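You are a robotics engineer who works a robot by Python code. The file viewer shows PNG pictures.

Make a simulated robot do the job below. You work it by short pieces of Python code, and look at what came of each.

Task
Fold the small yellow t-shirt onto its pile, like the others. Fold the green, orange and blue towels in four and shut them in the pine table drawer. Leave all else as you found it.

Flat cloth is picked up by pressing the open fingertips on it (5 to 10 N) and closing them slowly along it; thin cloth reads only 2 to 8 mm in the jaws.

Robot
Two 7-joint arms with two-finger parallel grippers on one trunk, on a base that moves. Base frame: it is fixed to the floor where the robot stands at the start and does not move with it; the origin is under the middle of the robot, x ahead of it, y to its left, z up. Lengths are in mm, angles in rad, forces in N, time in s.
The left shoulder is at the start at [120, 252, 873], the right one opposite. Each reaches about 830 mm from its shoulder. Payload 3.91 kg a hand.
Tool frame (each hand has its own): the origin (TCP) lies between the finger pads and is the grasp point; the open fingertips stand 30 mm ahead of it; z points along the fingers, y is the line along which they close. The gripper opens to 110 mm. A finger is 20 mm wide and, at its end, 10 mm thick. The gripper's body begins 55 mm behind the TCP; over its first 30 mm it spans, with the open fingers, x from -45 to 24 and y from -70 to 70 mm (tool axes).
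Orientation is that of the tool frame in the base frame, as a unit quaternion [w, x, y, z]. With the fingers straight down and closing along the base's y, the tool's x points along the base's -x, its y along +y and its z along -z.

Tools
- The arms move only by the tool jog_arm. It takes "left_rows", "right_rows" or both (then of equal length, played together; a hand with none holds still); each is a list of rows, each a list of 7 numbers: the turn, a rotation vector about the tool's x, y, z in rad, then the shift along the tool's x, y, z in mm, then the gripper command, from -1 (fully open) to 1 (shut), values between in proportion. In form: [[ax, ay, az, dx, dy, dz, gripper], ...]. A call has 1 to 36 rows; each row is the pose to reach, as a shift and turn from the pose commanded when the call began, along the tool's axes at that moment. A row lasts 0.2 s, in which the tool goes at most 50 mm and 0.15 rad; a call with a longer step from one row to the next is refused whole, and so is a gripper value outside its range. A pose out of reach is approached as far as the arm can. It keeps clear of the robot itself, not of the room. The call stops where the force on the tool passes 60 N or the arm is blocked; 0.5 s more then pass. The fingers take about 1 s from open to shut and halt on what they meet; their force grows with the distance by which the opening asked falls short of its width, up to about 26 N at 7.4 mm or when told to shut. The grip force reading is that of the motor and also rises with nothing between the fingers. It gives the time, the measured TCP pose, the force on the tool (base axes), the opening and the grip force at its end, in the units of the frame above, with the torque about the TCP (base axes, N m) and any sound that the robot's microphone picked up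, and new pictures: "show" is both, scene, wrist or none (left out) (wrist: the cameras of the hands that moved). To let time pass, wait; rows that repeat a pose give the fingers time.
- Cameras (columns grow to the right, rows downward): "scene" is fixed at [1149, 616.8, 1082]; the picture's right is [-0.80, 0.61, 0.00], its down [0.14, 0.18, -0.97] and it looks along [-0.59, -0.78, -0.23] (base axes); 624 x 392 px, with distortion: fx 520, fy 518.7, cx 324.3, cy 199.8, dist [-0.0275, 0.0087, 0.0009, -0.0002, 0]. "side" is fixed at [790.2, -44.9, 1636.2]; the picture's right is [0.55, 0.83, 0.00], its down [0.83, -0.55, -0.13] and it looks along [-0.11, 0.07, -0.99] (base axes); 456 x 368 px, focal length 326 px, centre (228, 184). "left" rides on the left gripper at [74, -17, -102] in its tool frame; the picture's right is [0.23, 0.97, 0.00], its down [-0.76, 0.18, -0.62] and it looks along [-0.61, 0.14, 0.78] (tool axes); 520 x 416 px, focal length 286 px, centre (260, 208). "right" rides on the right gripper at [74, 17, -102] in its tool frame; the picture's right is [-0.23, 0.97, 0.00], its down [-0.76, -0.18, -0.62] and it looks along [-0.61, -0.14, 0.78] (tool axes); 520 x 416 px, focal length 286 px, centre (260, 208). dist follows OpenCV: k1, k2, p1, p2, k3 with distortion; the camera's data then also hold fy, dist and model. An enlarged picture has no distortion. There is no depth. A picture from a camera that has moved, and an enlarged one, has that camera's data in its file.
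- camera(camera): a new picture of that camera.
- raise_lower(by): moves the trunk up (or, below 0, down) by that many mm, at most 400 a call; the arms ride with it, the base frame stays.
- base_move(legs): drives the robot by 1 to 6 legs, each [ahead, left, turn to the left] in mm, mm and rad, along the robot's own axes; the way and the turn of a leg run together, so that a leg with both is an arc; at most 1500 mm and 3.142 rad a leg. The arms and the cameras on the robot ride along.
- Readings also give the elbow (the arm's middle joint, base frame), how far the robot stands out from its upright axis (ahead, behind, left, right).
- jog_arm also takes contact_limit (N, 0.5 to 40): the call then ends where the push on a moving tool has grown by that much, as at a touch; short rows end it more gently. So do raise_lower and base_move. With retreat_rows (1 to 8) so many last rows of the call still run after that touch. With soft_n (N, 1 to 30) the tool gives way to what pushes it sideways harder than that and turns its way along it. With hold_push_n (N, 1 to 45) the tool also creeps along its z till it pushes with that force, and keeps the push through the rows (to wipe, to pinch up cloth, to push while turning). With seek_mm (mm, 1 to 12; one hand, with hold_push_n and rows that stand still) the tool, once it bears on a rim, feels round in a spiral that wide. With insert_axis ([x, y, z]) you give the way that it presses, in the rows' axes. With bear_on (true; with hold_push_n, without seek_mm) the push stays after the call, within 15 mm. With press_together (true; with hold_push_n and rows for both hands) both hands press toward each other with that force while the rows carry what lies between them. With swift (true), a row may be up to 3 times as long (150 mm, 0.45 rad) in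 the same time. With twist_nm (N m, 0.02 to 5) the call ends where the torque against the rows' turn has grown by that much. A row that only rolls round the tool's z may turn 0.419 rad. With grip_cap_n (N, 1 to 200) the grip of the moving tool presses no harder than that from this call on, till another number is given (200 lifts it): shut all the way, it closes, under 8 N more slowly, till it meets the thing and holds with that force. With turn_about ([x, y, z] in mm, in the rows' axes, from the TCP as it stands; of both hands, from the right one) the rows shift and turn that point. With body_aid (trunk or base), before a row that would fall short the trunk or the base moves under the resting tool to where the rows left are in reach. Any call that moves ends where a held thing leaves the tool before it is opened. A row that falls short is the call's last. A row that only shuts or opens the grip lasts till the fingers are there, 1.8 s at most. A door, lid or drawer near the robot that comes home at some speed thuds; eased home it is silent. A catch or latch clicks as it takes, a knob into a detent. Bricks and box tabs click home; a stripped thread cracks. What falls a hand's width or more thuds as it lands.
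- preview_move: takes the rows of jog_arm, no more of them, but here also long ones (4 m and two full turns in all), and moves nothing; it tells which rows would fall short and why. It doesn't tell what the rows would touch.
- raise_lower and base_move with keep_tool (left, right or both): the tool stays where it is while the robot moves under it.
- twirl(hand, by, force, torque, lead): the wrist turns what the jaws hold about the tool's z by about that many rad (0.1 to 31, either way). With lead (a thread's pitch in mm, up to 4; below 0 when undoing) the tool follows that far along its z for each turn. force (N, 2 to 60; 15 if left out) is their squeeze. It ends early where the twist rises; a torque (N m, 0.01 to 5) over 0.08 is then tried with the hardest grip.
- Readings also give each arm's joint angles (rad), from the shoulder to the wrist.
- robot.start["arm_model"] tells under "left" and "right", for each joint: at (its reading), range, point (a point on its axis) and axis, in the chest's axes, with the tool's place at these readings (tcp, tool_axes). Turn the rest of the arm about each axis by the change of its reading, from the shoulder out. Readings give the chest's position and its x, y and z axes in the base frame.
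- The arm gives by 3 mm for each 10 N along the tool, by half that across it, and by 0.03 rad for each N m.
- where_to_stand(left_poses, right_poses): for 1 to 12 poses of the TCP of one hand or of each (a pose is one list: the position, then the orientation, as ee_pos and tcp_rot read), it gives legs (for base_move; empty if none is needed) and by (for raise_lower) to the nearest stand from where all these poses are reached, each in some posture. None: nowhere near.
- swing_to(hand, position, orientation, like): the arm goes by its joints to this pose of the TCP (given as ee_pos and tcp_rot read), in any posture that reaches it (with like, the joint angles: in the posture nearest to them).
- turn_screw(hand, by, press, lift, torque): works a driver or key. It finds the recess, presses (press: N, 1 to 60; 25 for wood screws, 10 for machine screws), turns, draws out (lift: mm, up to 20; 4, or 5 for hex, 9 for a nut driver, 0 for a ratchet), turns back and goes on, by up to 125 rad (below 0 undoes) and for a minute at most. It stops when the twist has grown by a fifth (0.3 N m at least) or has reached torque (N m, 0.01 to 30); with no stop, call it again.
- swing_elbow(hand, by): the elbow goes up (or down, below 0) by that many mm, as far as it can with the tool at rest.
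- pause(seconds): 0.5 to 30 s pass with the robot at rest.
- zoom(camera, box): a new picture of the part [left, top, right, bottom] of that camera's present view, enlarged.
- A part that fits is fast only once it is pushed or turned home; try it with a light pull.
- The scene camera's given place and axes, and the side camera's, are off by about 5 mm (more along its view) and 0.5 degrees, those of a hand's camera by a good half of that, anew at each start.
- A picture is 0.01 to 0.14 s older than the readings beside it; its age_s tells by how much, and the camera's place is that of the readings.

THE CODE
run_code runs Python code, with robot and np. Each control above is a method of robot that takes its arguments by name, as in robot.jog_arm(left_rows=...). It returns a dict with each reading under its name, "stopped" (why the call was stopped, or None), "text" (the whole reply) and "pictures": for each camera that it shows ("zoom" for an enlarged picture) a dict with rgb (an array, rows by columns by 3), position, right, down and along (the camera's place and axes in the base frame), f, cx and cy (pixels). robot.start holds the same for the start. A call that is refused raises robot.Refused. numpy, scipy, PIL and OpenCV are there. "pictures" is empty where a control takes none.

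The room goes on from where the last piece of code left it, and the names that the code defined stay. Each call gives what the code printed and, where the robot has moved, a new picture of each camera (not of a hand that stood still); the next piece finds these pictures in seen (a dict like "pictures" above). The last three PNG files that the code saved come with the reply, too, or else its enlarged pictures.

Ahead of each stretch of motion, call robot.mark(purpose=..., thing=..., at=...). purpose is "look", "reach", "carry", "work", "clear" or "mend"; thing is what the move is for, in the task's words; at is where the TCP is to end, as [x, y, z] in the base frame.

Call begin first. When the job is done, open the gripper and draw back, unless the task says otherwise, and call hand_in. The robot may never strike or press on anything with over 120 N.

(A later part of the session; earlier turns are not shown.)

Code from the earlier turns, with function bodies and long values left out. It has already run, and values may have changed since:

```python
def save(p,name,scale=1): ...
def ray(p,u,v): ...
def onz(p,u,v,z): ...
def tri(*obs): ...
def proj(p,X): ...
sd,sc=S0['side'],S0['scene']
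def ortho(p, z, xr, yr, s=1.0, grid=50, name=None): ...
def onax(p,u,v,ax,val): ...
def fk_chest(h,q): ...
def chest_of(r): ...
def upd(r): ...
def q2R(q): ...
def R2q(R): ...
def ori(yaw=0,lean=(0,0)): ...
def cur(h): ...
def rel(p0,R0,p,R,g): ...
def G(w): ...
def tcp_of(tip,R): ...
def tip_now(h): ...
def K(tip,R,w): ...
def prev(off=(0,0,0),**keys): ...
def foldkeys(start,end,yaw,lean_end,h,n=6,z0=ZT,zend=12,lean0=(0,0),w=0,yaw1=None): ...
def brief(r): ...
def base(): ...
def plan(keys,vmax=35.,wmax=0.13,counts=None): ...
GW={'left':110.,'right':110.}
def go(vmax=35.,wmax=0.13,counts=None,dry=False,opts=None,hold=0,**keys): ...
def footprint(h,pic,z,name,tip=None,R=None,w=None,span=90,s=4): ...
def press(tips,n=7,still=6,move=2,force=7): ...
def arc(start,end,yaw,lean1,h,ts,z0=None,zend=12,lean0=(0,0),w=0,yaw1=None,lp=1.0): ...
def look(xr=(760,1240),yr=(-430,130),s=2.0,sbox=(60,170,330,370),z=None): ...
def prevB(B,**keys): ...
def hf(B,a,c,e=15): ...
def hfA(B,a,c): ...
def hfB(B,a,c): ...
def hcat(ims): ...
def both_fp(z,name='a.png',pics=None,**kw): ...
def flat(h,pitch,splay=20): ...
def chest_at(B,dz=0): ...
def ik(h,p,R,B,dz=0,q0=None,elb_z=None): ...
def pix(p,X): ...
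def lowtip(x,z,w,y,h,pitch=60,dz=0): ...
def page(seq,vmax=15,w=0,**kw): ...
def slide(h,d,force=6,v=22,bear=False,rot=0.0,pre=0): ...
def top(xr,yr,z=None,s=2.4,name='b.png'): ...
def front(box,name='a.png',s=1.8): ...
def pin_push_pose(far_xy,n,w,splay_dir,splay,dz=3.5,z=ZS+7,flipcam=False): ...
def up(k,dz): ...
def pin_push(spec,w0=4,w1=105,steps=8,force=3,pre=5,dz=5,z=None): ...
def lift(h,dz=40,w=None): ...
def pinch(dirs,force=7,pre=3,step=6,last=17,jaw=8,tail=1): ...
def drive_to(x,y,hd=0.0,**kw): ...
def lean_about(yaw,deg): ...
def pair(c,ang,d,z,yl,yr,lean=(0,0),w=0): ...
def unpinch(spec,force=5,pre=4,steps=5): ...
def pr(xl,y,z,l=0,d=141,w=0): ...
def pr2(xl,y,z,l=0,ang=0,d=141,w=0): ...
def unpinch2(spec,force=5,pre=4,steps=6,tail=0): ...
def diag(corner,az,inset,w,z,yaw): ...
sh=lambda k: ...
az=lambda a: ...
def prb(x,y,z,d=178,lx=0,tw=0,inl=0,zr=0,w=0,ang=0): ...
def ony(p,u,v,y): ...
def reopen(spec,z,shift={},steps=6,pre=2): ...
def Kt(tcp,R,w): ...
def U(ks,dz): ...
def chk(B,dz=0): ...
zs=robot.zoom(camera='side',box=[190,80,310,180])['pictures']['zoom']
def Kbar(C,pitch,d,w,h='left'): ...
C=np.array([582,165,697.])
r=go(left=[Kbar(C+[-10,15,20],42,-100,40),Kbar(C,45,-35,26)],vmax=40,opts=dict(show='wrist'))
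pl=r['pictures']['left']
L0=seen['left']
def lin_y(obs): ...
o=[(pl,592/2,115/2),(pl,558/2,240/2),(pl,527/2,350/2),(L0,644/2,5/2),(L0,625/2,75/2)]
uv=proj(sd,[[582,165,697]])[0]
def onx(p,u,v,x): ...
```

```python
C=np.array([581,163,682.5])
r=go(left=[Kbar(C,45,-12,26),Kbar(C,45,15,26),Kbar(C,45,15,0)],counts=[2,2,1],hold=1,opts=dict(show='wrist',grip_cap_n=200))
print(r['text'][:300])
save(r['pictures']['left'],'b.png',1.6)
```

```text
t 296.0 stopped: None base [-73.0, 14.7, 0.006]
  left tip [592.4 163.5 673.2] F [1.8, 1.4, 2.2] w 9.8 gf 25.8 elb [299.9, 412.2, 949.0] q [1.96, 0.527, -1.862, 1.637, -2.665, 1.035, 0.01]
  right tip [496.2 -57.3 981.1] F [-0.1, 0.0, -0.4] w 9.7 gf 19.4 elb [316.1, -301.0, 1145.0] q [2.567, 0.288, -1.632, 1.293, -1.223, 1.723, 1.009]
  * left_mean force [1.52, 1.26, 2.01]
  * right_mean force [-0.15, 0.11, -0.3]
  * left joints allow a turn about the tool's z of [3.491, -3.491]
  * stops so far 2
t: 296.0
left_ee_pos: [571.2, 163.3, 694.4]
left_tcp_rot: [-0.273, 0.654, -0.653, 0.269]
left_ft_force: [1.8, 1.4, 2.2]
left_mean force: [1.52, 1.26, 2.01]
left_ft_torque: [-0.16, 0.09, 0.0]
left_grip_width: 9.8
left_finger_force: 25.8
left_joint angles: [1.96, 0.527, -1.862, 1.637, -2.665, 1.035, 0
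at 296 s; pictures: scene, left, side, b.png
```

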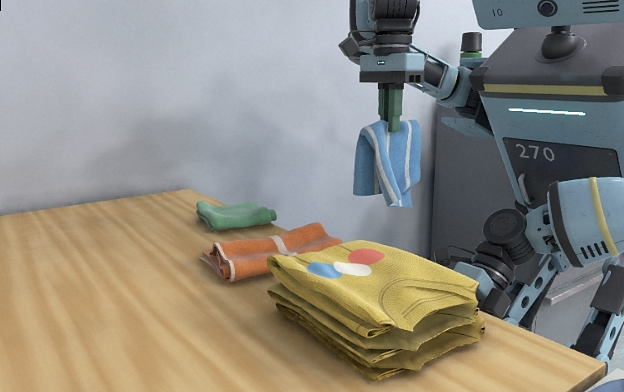

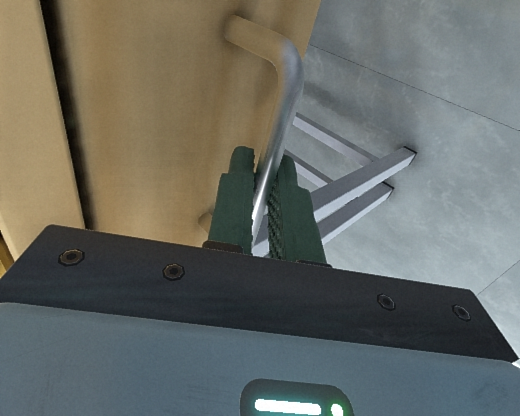

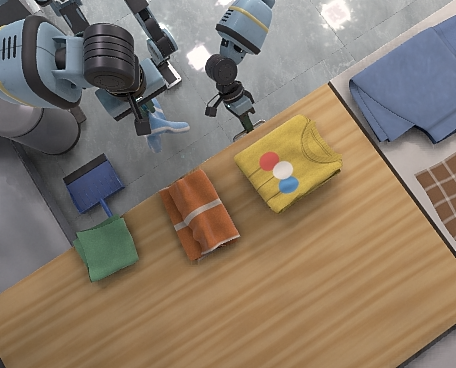

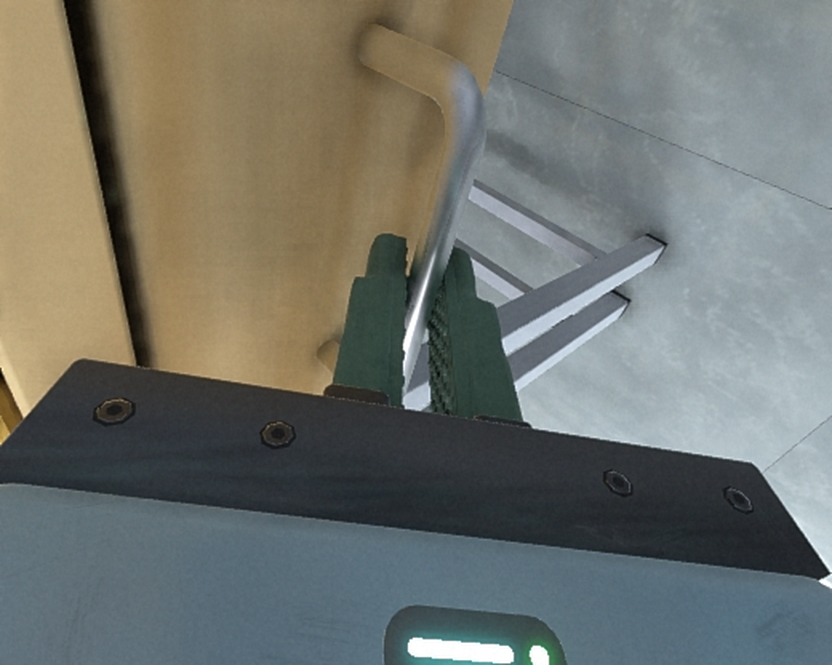

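```python
robot.mark(purpose='work',thing='pine table drawer (open)',at=[400,163,694])
p0,R0=cur('left')
rows=[rel(p0,R0,p0+[-s,0,0],R0,1) for s in (4,12,26,46,70,95,120,142,159,170)]
r=brief(robot.jog_arm(left_rows=rows,soft_n=10,show='both'))
zs=robot.zoom(camera='side',box=[170,50,320,180])['pictures']['zoom']; save(zs,'a.png',2)
```

```text
t 298.4 stopped: None base [-73.0, 14.7, 0.006]
  left tip [427.9 165.2 672.6] F [12.5, 5.1, 2.0] w 9.8 gf 25.7 elb [281.8, 445.1, 952.0] q [1.979, 0.635, -2.063, 2.21, -2.885, 1.414, 0.358]
  right tip [497.2 -57.1 980.9] F [-0.3, 0.0, -0.1] w 9.7 gf 19.7 elb [316.1, -301.0, 1145.0] q [2.567, 0.288, -1.632, 1.293, -1.223, 1.723, 1.009]
  * left joints allow a turn about the tool's z of [3.84, -2.618]
  * stops so far 2
at 298 s; pictures: scene, left, side, a.png
```

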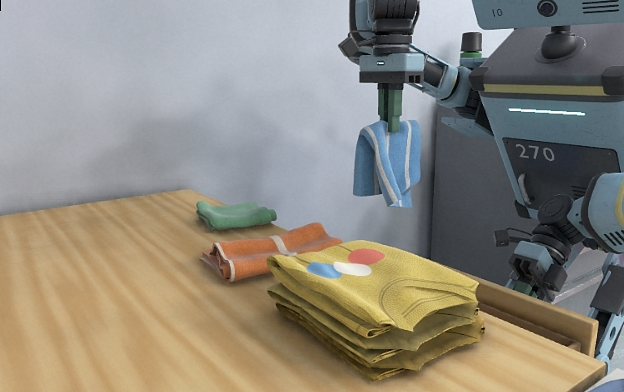

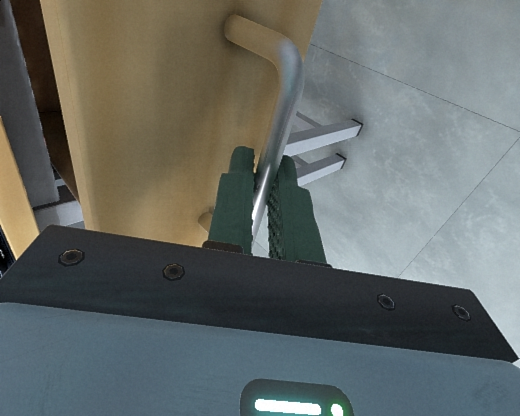

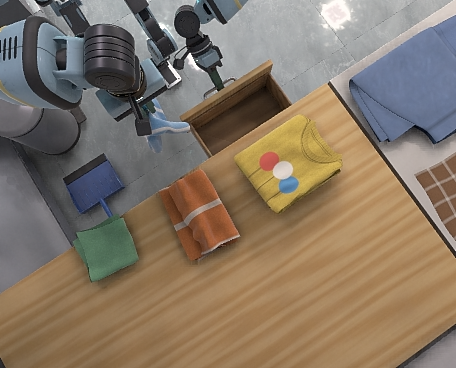

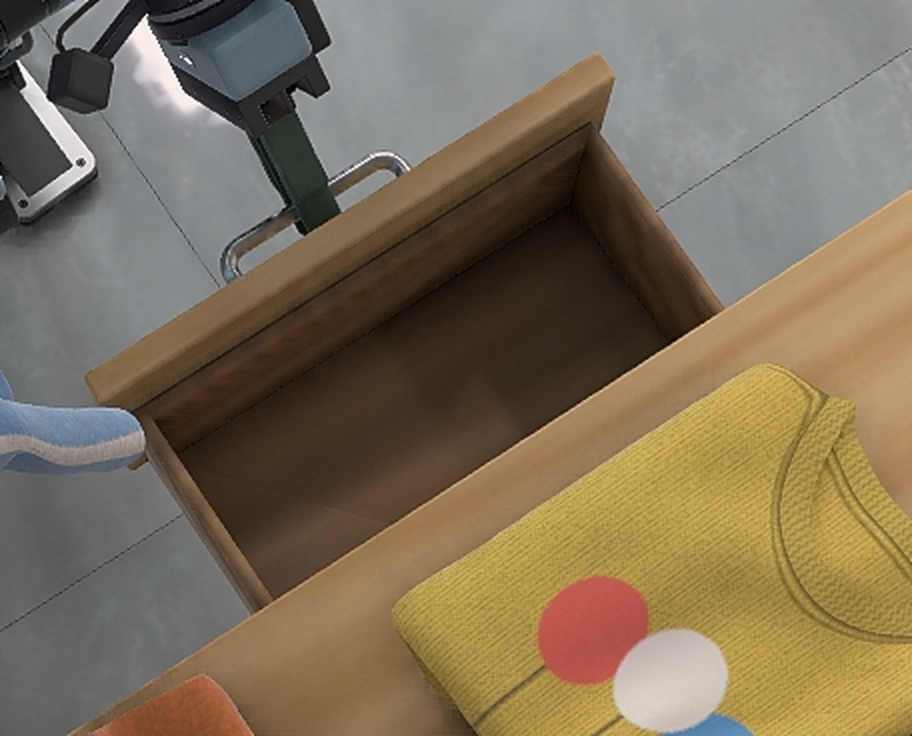

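```python
p0,R0=cur('left'); a0=R0.apply([0,0,1]); Cb=tip_now('left')-15*a0
ks=[Kbar(Cb+[-s,-0.8*min(1,s/30),0],45-20*max(0,s-20)/120,15,0) for s in (10,22,36,50,64,78,92,106,120,132,140)]
rows=[rel(p0,R0,k[0],k[1],1) for k in ks]
t=robot.preview_move(left_rows=rows)['text']; print(Cb,t)
if 'every row' not in t:
    import re
    n=int(re.search(r'row (\d+)',t).group(1))-1; rows=rows[:n]
r=brief(robot.jog_arm(left_rows=rows,contact_limit=12,show='both'))
zs=robot.zoom(camera='side',box=[150,25,320,175])['pictures']['zoom']; save(zs,'a.png',2)
```

```text
[417.18134596 165.04193583 683.16962951] left hand would fall short: row 11 (row 11: joint 4 at its end (1 is at the shoulder); short by 5.0 mm and 0.017 rad; the last pose is in reach with the trunk moved by 50.0 mm; with body_aid the robot looks for a place from which the rows are in reach)
t 304.1 stopped: None base [-73.0, 14.7, 0.006]
  left tip [291.3 167.1 670.7] F [12.5, 9.2, 2.6] w 9.8 gf 26.2 elb [295.9, 432.1, 981.2] q [2.103, 0.583, -2.196, 2.503, -2.58, 1.482, 0.552]
  right tip [497.1 -56.7 981. ] F [-0.2, -0.3, -0.5] w 9.7 gf 19.3 elb [315.8, -300.9, 1144.1] q [2.571, 0.288, -1.63, 1.292, -1.222, 1.726, 1.009]
  * left joints allow a turn about the tool's z of [4.014, -3.142]
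  * stops so far 2
at 304 s; pictures: scene, left, side, a.png
```

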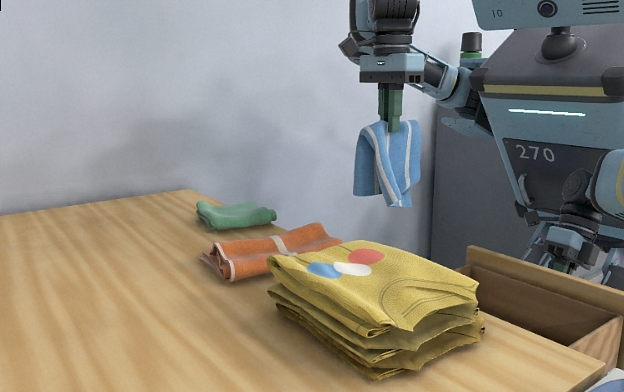

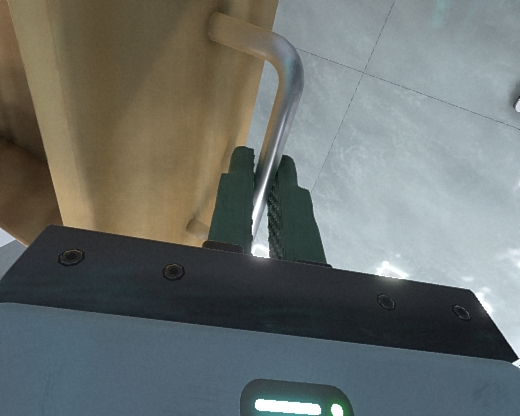

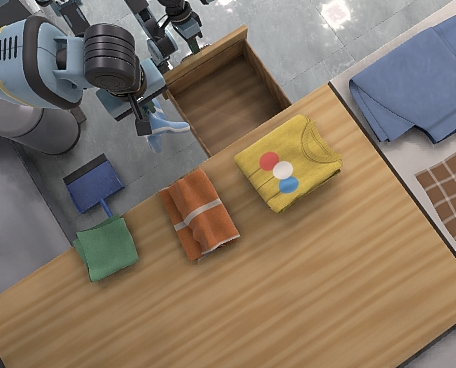

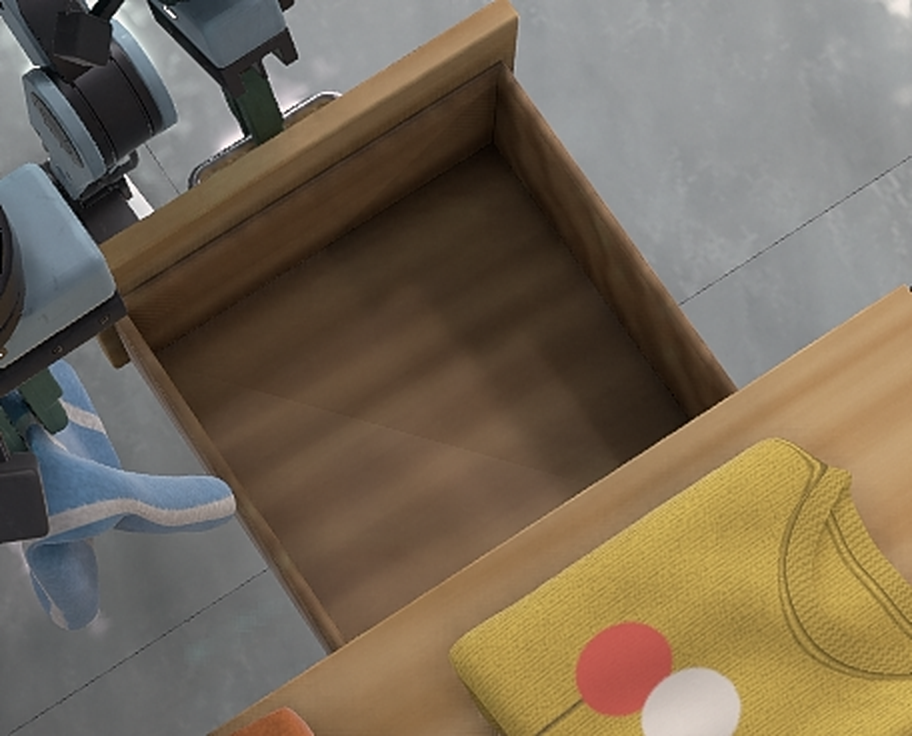

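```python
zc=front((440,225,624,392),'c.png',1.6)
print(zc['rgb'].shape)
```

```text
(388, 624, 3)
at 304 s; pictures: c.png
```

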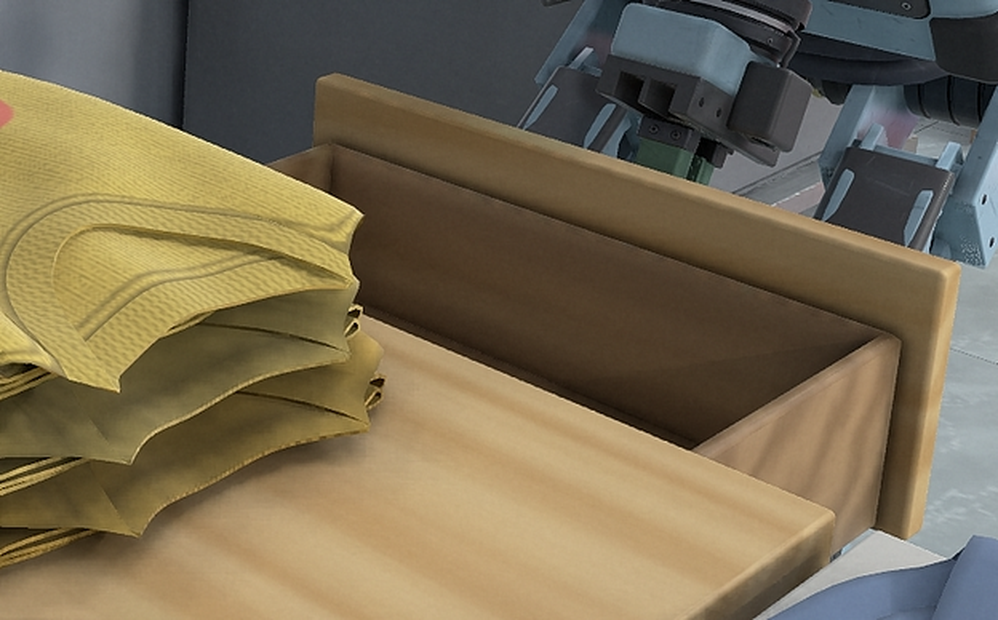

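```python
f=1.6
TL=tri((zc,880/f,333/f),(zs,501/2,64/2)); TR=tri((zc,333/f,144/f),(zs,127/2,313/2))
print('top inner left',TL,'top inner right',TR)
print('panel top back-left',tri((zc,945/f,272/f),(zs,517/2,22/2)))
for z in (630,636,642,648,654): print(z,onz(zs,494/2,143/2,z).round(1),onz(zs,158/2,350/2,z).round(1))
for z in (715,722): print('walls at table edge',z,onz(zs,728/2,392/2,z).round(1),onz(zs,343/2,643/2,z).round(1))
print('floor line from scene',lin_y([(zc,600/f,395/f),(zs,330/2,243/2)]))
```

```text
top inner left (array([347.6, 305.4, 730.3]), [2.1, 2.1]) top inner right (array([356.7,  32.8, 735.1]), [5.4, 5.4])
panel top back-left (array([342. , 320.6, 759.7]), [6.2, 6.2])
630 [345.  306.6 630. ] [344.1  41.1 630. ]
636 [347.7 304.5 636. ] [346.7  40.6 636. ]
642 [350.3 302.4 642. ] [349.4  40.1 642. ]
648 [353.  300.3 648. ] [352.   39.6 648. ]
654 [355.6 298.2 654. ] [354.7  39.  654. ]
walls at table edge 715 [592.6 305.8 715. ] [594.4  28.8 715. ]
walls at table edge 722 [594.1 303.1 722. ] [595.9  28.2 722. ]
floor line from scene (array([357.8, 661.3]), array([-0., -0.]))
at 304 s; pictures: none, as the robot has not moved
```

```python
print(base(),tip_now('left'),tip_now('right'),GW)
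ZF=640.
z1=front((330,90,480,260),'c.png',1.6)
print('wing tip',tri((z1,553/1.8,440/1.8),(zs,232/2,497/2)),'far right corner',tri((z1,355/1.8,430/1.8),(zs,75/2,625/2)))
pl_=[Kbar(tip_now('left')-15*cur('left')[1].apply([0,0,1]),27,-60,30),K([430,380,900],ori(270,(20,0)),40)]
for B in [(-73,15,0.006),(-73,70,0),(-73,110,0),(-60,15,0.2)]:
    for x in (440,500):
        Rr=[K([x,50,930],ori(0),0),K([x,200,900],ori(0,(-10,0)),0),K([x,200,ZF+118],ori(0,(-15,10)),0),K([x-30,190,ZF+110],ori(0,(-10,10)),0),K([x-30,130,ZF+60],ori(0,(0,15)),0),K([x-30,100,ZF+25],ori(0,(0,20)),0)]
        L=[K([B[0]+480,B[1]+400,900],ori(270,(20,0)),40)]*len(Rr)
        print(B,x,prevB(B,right=Rr,left=L))
```

```text
[-7.30e+01  1.47e+01  6.00e-03] [291.34159723 167.09469191 670.73085284] [497.10059994 -56.65999394 981.00005999] {'left': 0, 'right': 0}
wing tip (array([534.8,  14.7, 888.3]), [8.1, 8.1]) far right corner (array([547.9, -86.4, 878.2]), [2.6, 2.6])
(-73, 15, 0.006) 440 left hand would fall short: row 1, 2 (row 1: joint 4 at its end (1 is at the shoulder); short by 354.0 mm and 0.122 rad | right hand would fall short: row 2, 3 (row 2: the arm would meet the robot's body; short by 77.0 mm and 0.087 rad
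(-73, 15, 0.006) 500 left hand would fall short: row 1, 2 (row 1: joint 4 at its end (1 is at the shoulder); short by 354.0 mm and 0.122 rad | right hand would fall short: row 2, 3, 4 (row 2: the arm would meet the robot's body; short by 110.0 mm and 0.122 rad
(-73, 70, 0) 440 left hand would fall short: row 1, 2 (row 1: joint 4 at its end (1 is at the shoulder); short by 355.0 mm and 0.122 rad | right hand would fall short: row 2 (row 2: the arm would meet the robot's body; short by 28.0 mm and 0.035 rad
(-73, 70, 0) 500 left hand would fall short: row 1, 2 (row 1: joint 4 at its end (1 is at the shoulder); short by 355.0 mm and 0.122 rad | right hand would fall short: row 2, 3 (row 2: the arm would meet the robot's body; short by 63.0 mm and 0.087 rad
(-73, 110, 0) 440 left hand would fall short: row 1, 2 (row 1: joint 4 at its end (1 is at the shoulder); short by 355.0 mm and 0.122 rad
(-73, 110, 0) 500 left hand would fall short: row 1, 2 (row 1: joint 4 at its end (1 is at the shoulder); short by 355.0 mm and 0.122 rad | right hand would fall short: row 2, 3 (row 2: the arm would meet the robot's body; short by 28.0 mm and 0.035 rad
(-60, 15, 0.2) 440 every row is in reach
(-60, 15, 0.2) 500 right hand would fall short: row 2 (row 2: the arm would meet the robot's body; short by 11.0 mm and 0.017 rad
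at 304 s; pictures: scene, side, c.png
```

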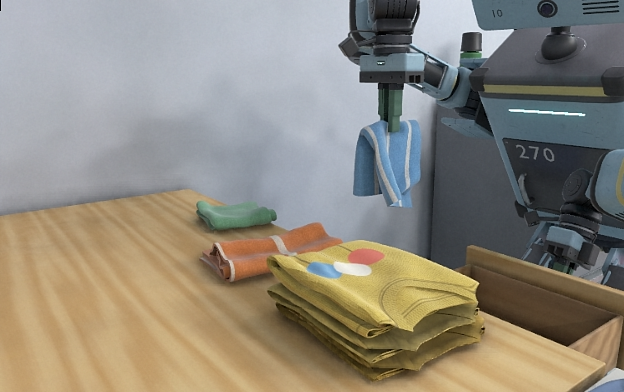

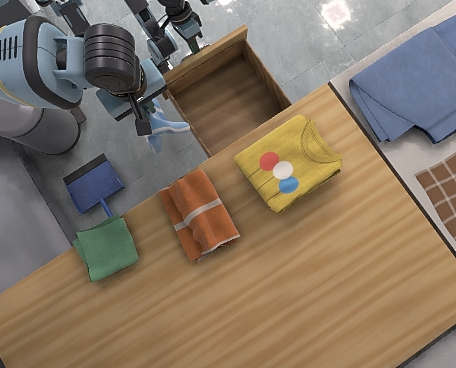

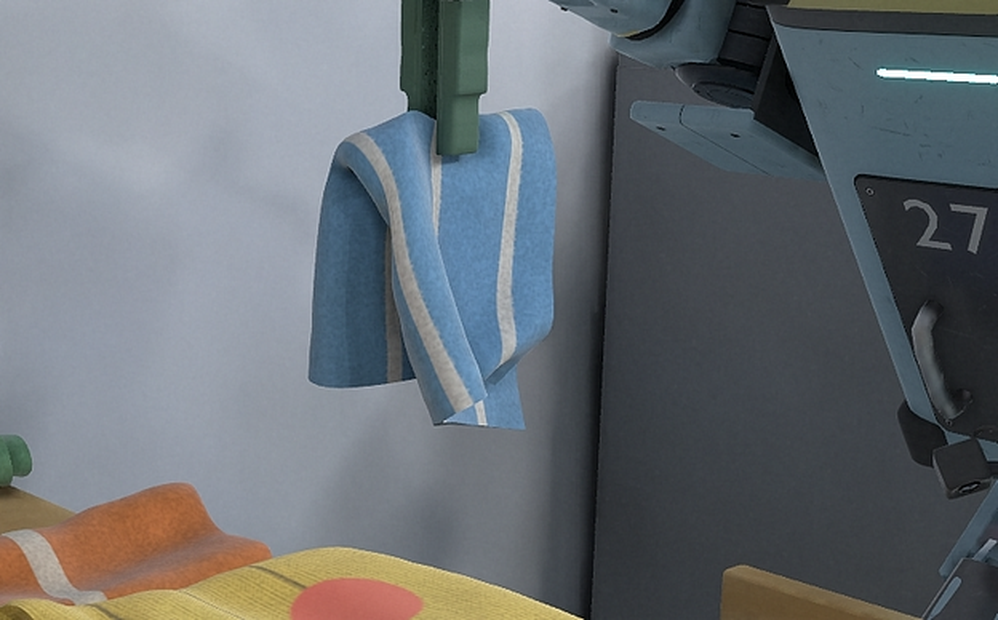

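```python
pL,RL=cur('left'); hold=(pL,RL,26)
def tst(B):
    print(B)
    seqs={
    'blue':[K([495,100,981],ori(16),0),K([450,195,900],ori(0,(-8,0)),0),K([450,200,ZF+118],ori(0,(-12,10)),0),K([425,190,ZF+108],ori(0,(-8,10)),0),K([425,130,ZF+60],ori(0,(0,15)),0),K([425,95,ZF+25],ori(0,(0,15)),0)],
    'green':[K([495,100,981],ori(16),0),K([520,-200,900],ori(60,(20,0)),0),Kt((650,-330,830),flat('right',55),50),Kt((540,-330,800),flat('right',60),60),Kt((590,-330,790),flat('right',60),0),Kt((520,-100,950),flat('right',30),0),Kt((580,105,800),flat('right',10,10),0),Kt((490,105,700),flat('right',25,10),0)],
    'orange':[K([495,100,981],ori(16),0),K([520,-50,900],ori(60,(20,0)),0),Kt((660,-70,830),flat('right',55),50),Kt((540,-70,800),flat('right',60),60),Kt((590,-70,790),flat('right',60),0),Kt((520,0,1030),flat('right',30),0),Kt((570,230,950),flat('right',10,10),0),Kt((580,230,840),flat('right',10,10),0),Kt((440,230,700),flat('right',10,10),0)]}
    for n,Rr in seqs.items(): print('  ',n,prevB(B,right=Rr,left=[hold]*len(Rr)))
for B in [(-73,15,0.28),(-60,30,0.35),(-60,60,0.25)]: tst(B)
```

```text
(-73, 15, 0.28)
   blue every row is in reach
   green every row is in reach
   orange right hand would fall short: row 4, 5 (row 4: joint 5 at its end (1 is at the shoulder); short by 22.0 mm and 0.017 rad
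(-60, 30, 0.35)
   blue every row is in reach
   green every row is in reach
   orange right hand would fall short: row 4, 5 (row 4: joint 5 at its end (1 is at the shoulder); short by 20.0 mm and 0.017 rad
(-60, 60, 0.25)
   blue every row is in reach
   green every row is in reach
   orange every row is in reach
at 304 s; pictures: scene, side
```

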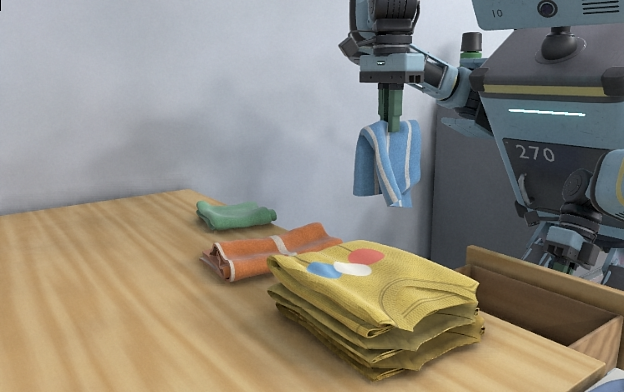

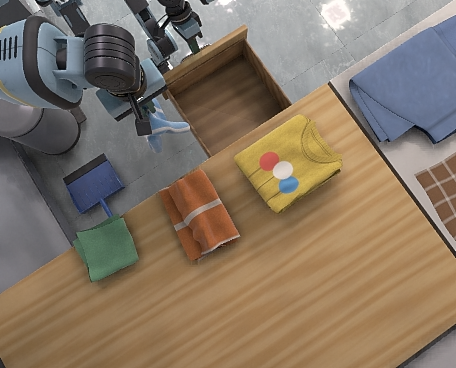

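```python
B=(-60,60,0.25)
Cb=tip_now('left')-15*cur('left')[1].apply([0,0,1])
L=[hold]+[Kbar([x,165,683],p,15,0) for x,p in((350,35),(450,45),(583,45))]
t=prevB(B,left=L,right=[K([560,-300,950],ori(60,(20,0)),50)]*4); print(t)
if 'every row' in t:
    robot.mark(purpose='carry',thing='blue towel',at=[510,127,1011])
    r=go(left=[Kbar(Cb+[2,-1,0],26.5,13,28)],counts=[1],hold=1)
    drive_to(*B,keep_tool='left')
    zs=robot.zoom(camera='side',box=[150,25,320,175])['pictures']['zoom']; save(zs,'a.png',2)
```

```text
every row is in reach
t 305.3 stopped: None base [-73.0, 14.7, 0.006]
  left tip [287.8 163.1 672.8] F [0.6, 0.6, 0.7] w 27.9 gf 0.1 elb [295.9, 432.7, 984.1] q [2.112, 0.586, -2.189, 2.506, -2.557, 1.459, 0.534]
  right tip [496.2 -56.9 981.4] F [-0.5, -0.4, -0.3] w 9.7 gf 18.4 elb [315.8, -300.9, 1144.1] q [2.571, 0.288, -1.63, 1.292, -1.222, 1.726, 1.009]
  * left joints allow a turn about the tool's z of [3.84, -3.316]
  * stops so far 2
t 308.1 stopped: None base [-60.2, 62.2, 0.252]
  left tip [288.7 162.4 672.5] F [0.3, 0.2, 0.5] w 27.9 gf 0.1 elb [266.1, 447.2, 973.0] q [2.073, 0.208, -2.051, 2.288, -2.421, 1.435, 0.431]
  right tip [510.4 127.  981.4] F [-0.3, -0.3, 0.0] w 9.5 gf 19.4 elb [393.0, -152.1, 1144.0] q [2.569, 0.288, -1.632, 1.292, -1.222, 1.724, 1.009]
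  * stops so far 2
at 308 s; pictures: scene, right, left, side, a.png
```

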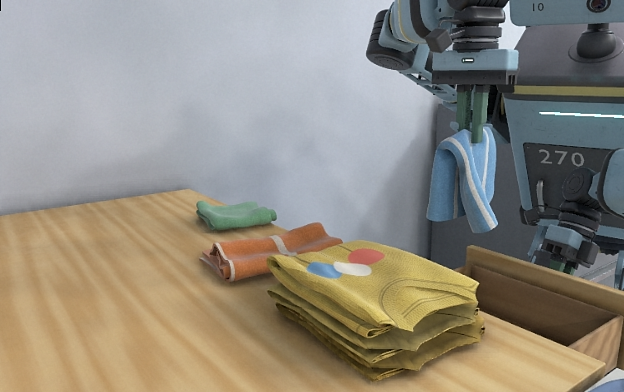

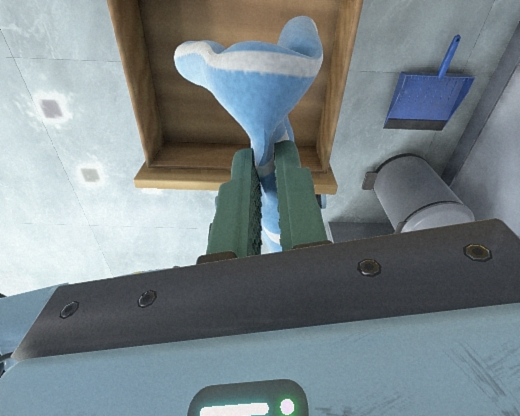

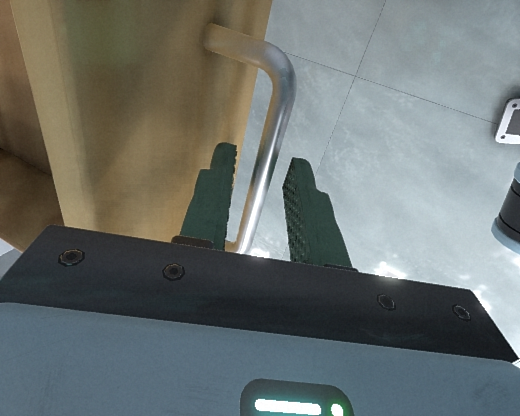

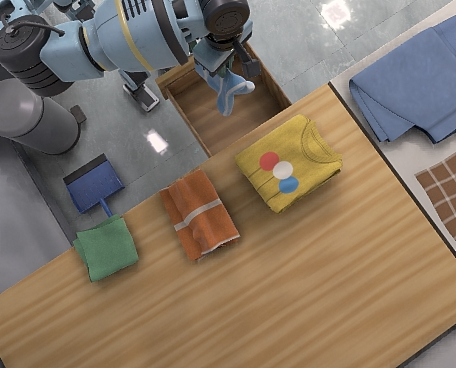

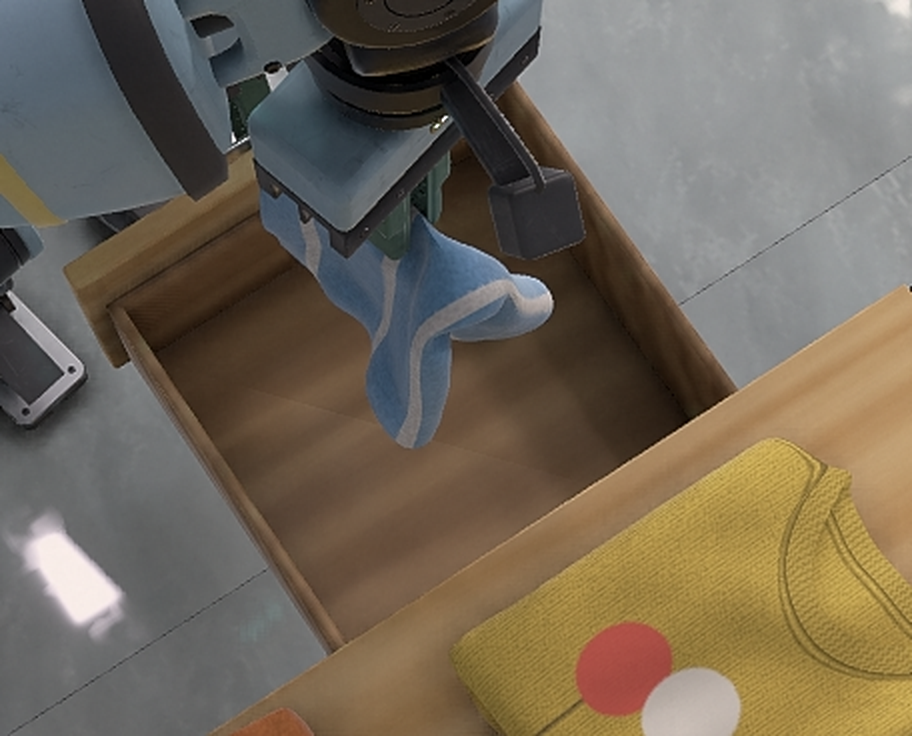

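```python
Rp=seen['right']
print('floor L',tri((Rp,163,143),(zs,494/2,143/2)),'floor R',tri((Rp,315,146),(zs,158/2,350/2)))
print('top R',tri((Rp,328,168),(zs,120/2,305/2)))
robot.mark(purpose='carry',thing='blue towel',at=[422,85,ZF+55])
ks=[K([455,190,ZF+245],ori(5,(-4,4)),0),K([445,203,ZF+128],ori(0,(-10,12)),0),K([440,186,ZF+103],ori(0,(-10,16)),0),K([432,140,ZF+84],ori(0,(-8,18)),0)]
r=go(right=ks,counts=[4,4,2,3],opts=dict(show='both'))
zs=robot.zoom(camera='side',box=[150,25,320,175])['pictures']['zoom']; save(zs,'a.png',2)
save(r['pictures']['right'],'b.png',1.8)
```

```text
floor L (array([339.2, 307.8, 616.2]), [3.4, 3.4]) floor R (array([376.7,  35. , 695.1]), [3.5, 3.5])
top R (array([370.3,  25.1, 755.7]), [5.3, 5.3])
t 311.2 stopped: None base [-60.2, 62.2, 0.252]
  left tip [288.9 162.9 672.5] F [0.5, 0.5, 0.4] w 27.9 gf 0.1 elb [266.1, 448.0, 973.0] q [2.072, 0.208, -2.054, 2.286, -2.424, 1.433, 0.431]
  right tip [431.2 140.2 723.7] F [-1.1, 0.4, -0.2] w 8.7 gf 17.6 elb [411.1, -224.0, 998.0] q [2.117, 0.522, -1.768, 1.756, -1.475, 1.059, 1.431]
  * right joints allow a turn about the tool's z of [1.571, -4.363]
  * stops so far 2
at 311 s; pictures: scene, right, side, a.png, b.png
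```

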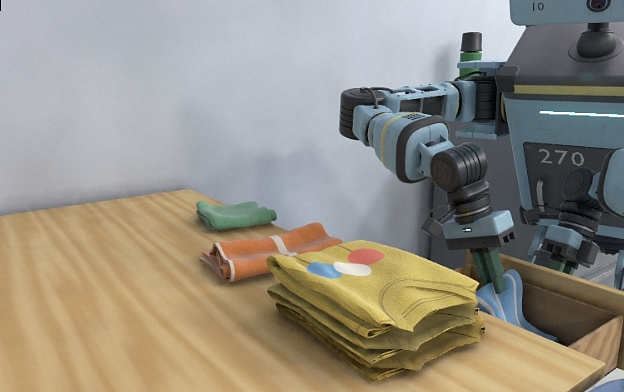

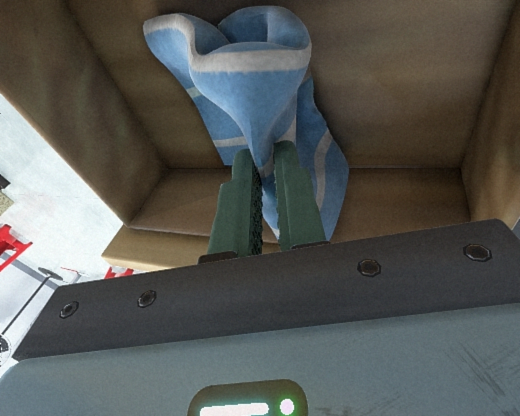

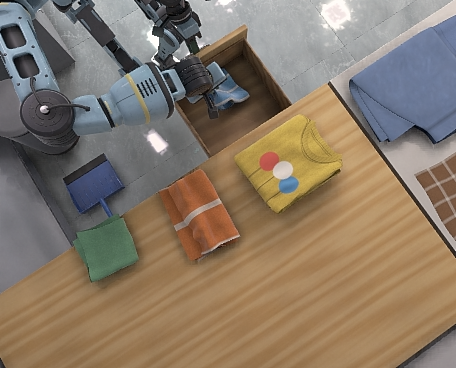

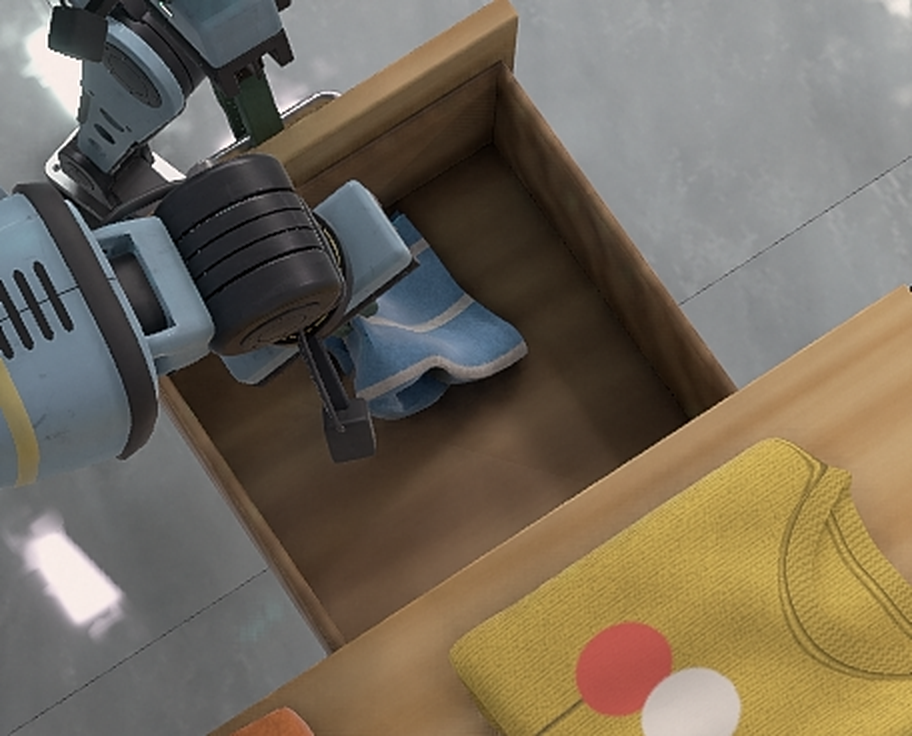

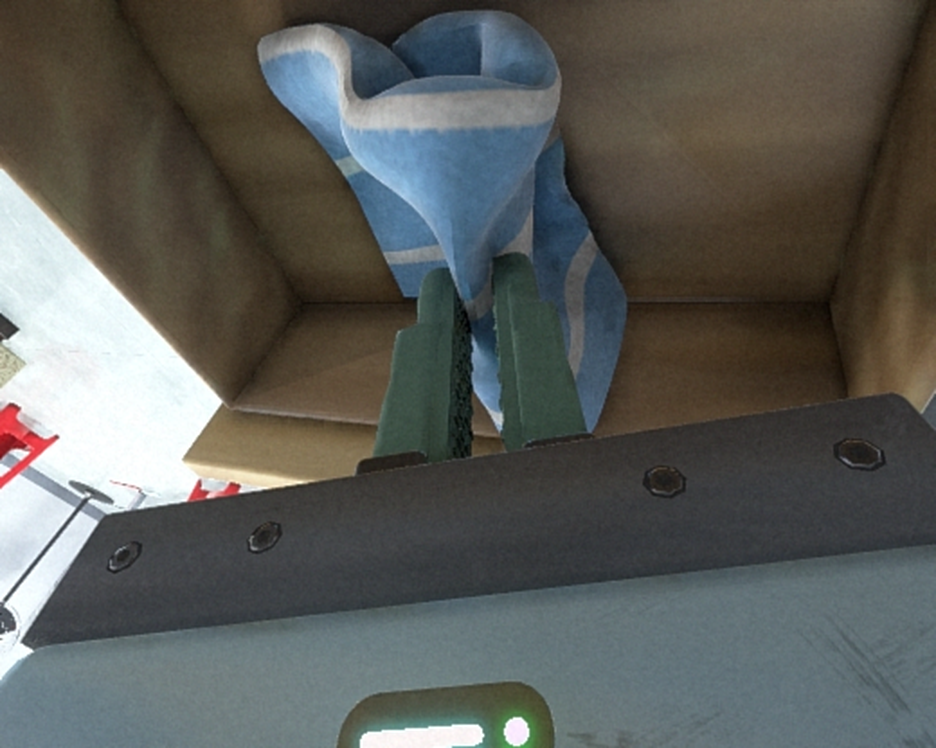

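```python
R2=r['pictures']['right']; f=1.8
print('floor L',tri((R2,301/f,302/f),(zs,494/2,143/2),(Rp,163,143)))
print('floor R',tri((R2,832/f,300/f),(zs,158/2,350/2)))
print('top L',tri((R2,232/f,403/f),(zs,501/2,64/2)))
print('wing tip',tri((R2,260/f,42/f),(zs,527/2,350/2)))
ortho(R2,640,(330,560),(20,320),3,grid=20,name='a.png')
zr=robot.zoom(camera='right',box=[200,0,400,250])['pictures']['zoom']; save(zr,'b.png',1.8)
front((465,250,575,360),'c.png',1.6)
```

```text
floor L (array([345.2, 303.6, 628.4]), [0.5, 3.4, 3.5])
floor R (array([363.4,  33.1, 659.9]), [7.6, 7.6])
top L (array([336.6, 313.6, 704.2]), [0.1, 0.1])
wing tip (array([481. , 242.8, 631.3]), [2.8, 2.8])
at 311 s; pictures: a.png, b.png, c.png
```

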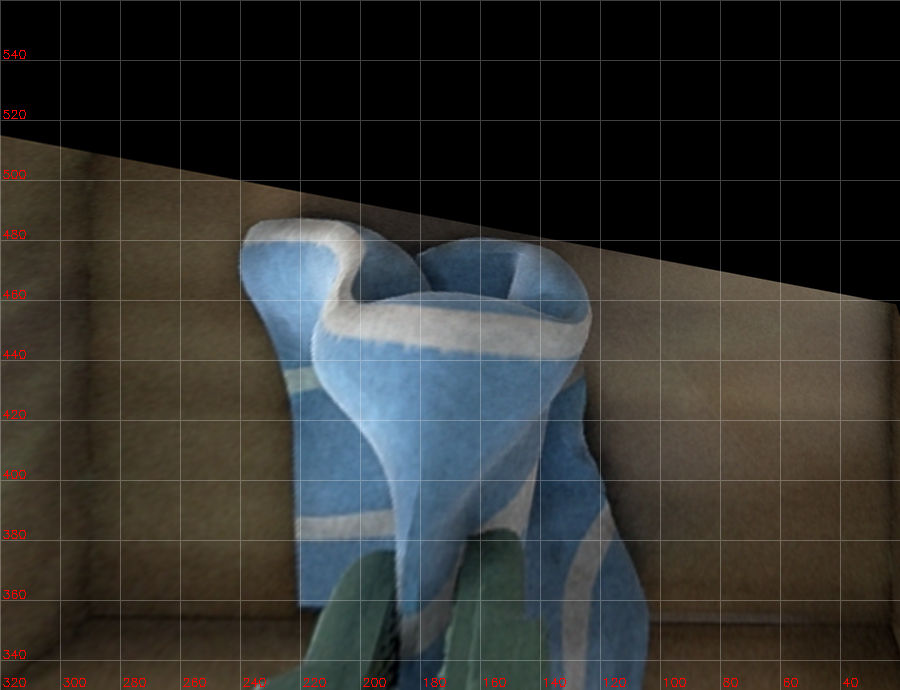

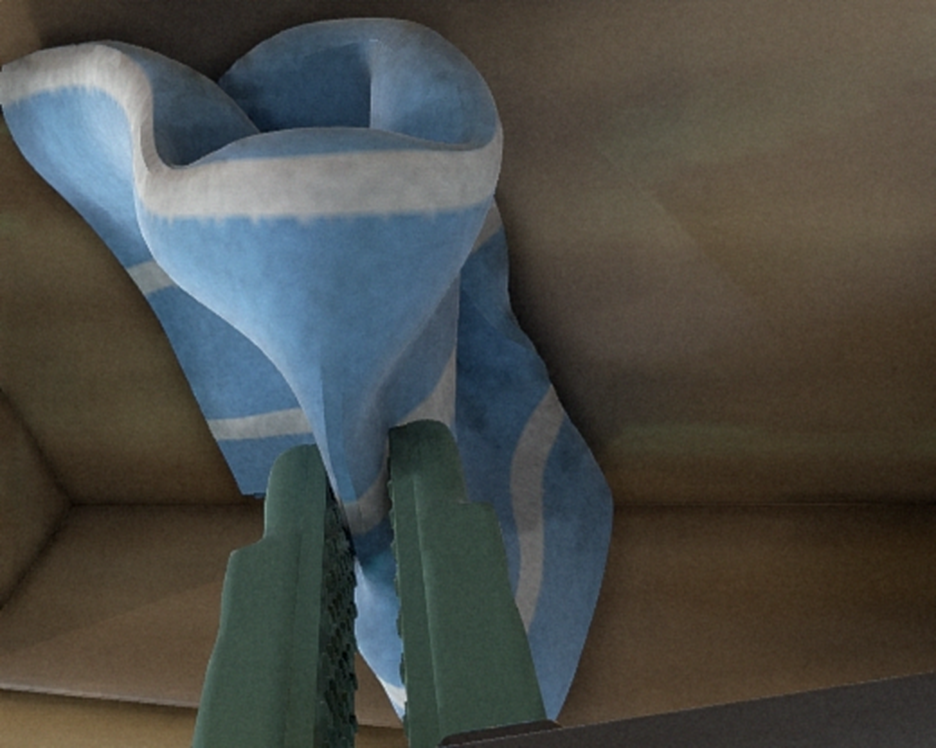

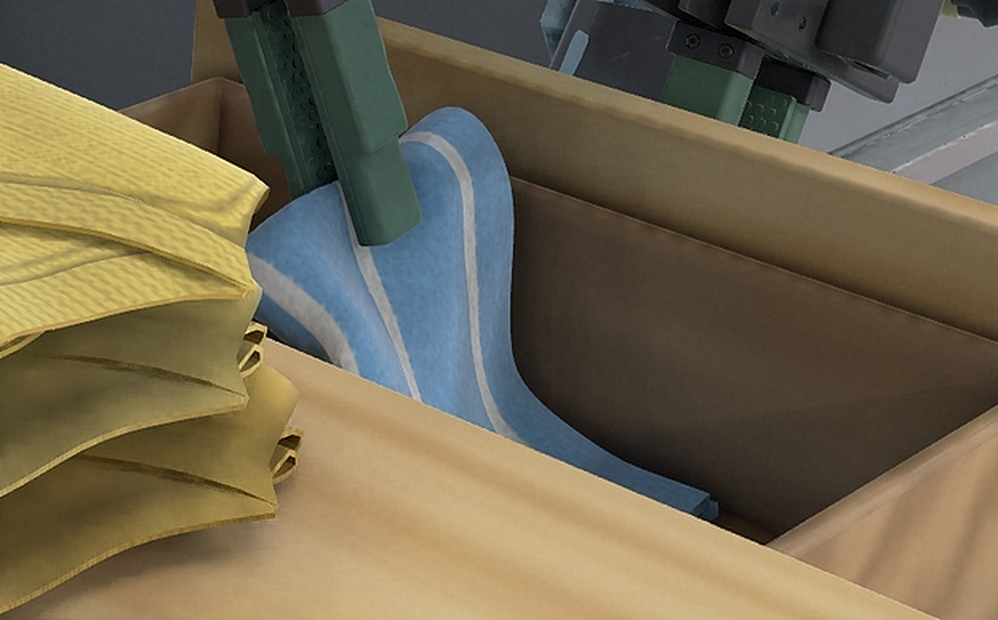

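```python
r=go(right=[K([428,95,ZF+86],ori(0,(-6,20)),0)],counts=[3],opts=dict(show='both'))
R2=r['pictures']['right']
ortho(R2,640,(330,560),(0,300),3,grid=20,name='a.png')
zr=robot.zoom(camera='right',box=[130,0,400,250])['pictures']['zoom']; save(zr,'b.png',1.8)
zs=robot.zoom(camera='side',box=[150,25,320,175])['pictures']['zoom']; save(zs,'c.png',2)
```

```text
t 312.6 stopped: None base [-60.2, 62.3, 0.252]
  left tip [289.  162.9 672.6] F [0.7, 0.2, 0.5] w 27.9 gf 0.0 elb [266.1, 448.0, 973.0] q [2.075, 0.208, -2.051, 2.29, -2.421, 1.436, 0.431]
  right tip [428.8  95.9 726.4] F [-0.6, 0.1, -0.4] w 8.5 gf 19.1 elb [398.2, -275.1, 1004.1] q [2.142, 0.679, -1.798, 1.906, -1.529, 1.007, 1.433]
  * right joints allow a turn about the tool's z of [1.571, -4.363]
  * stops so far 2
at 313 s; pictures: scene, right, side, a.png, b.png, c.png
```

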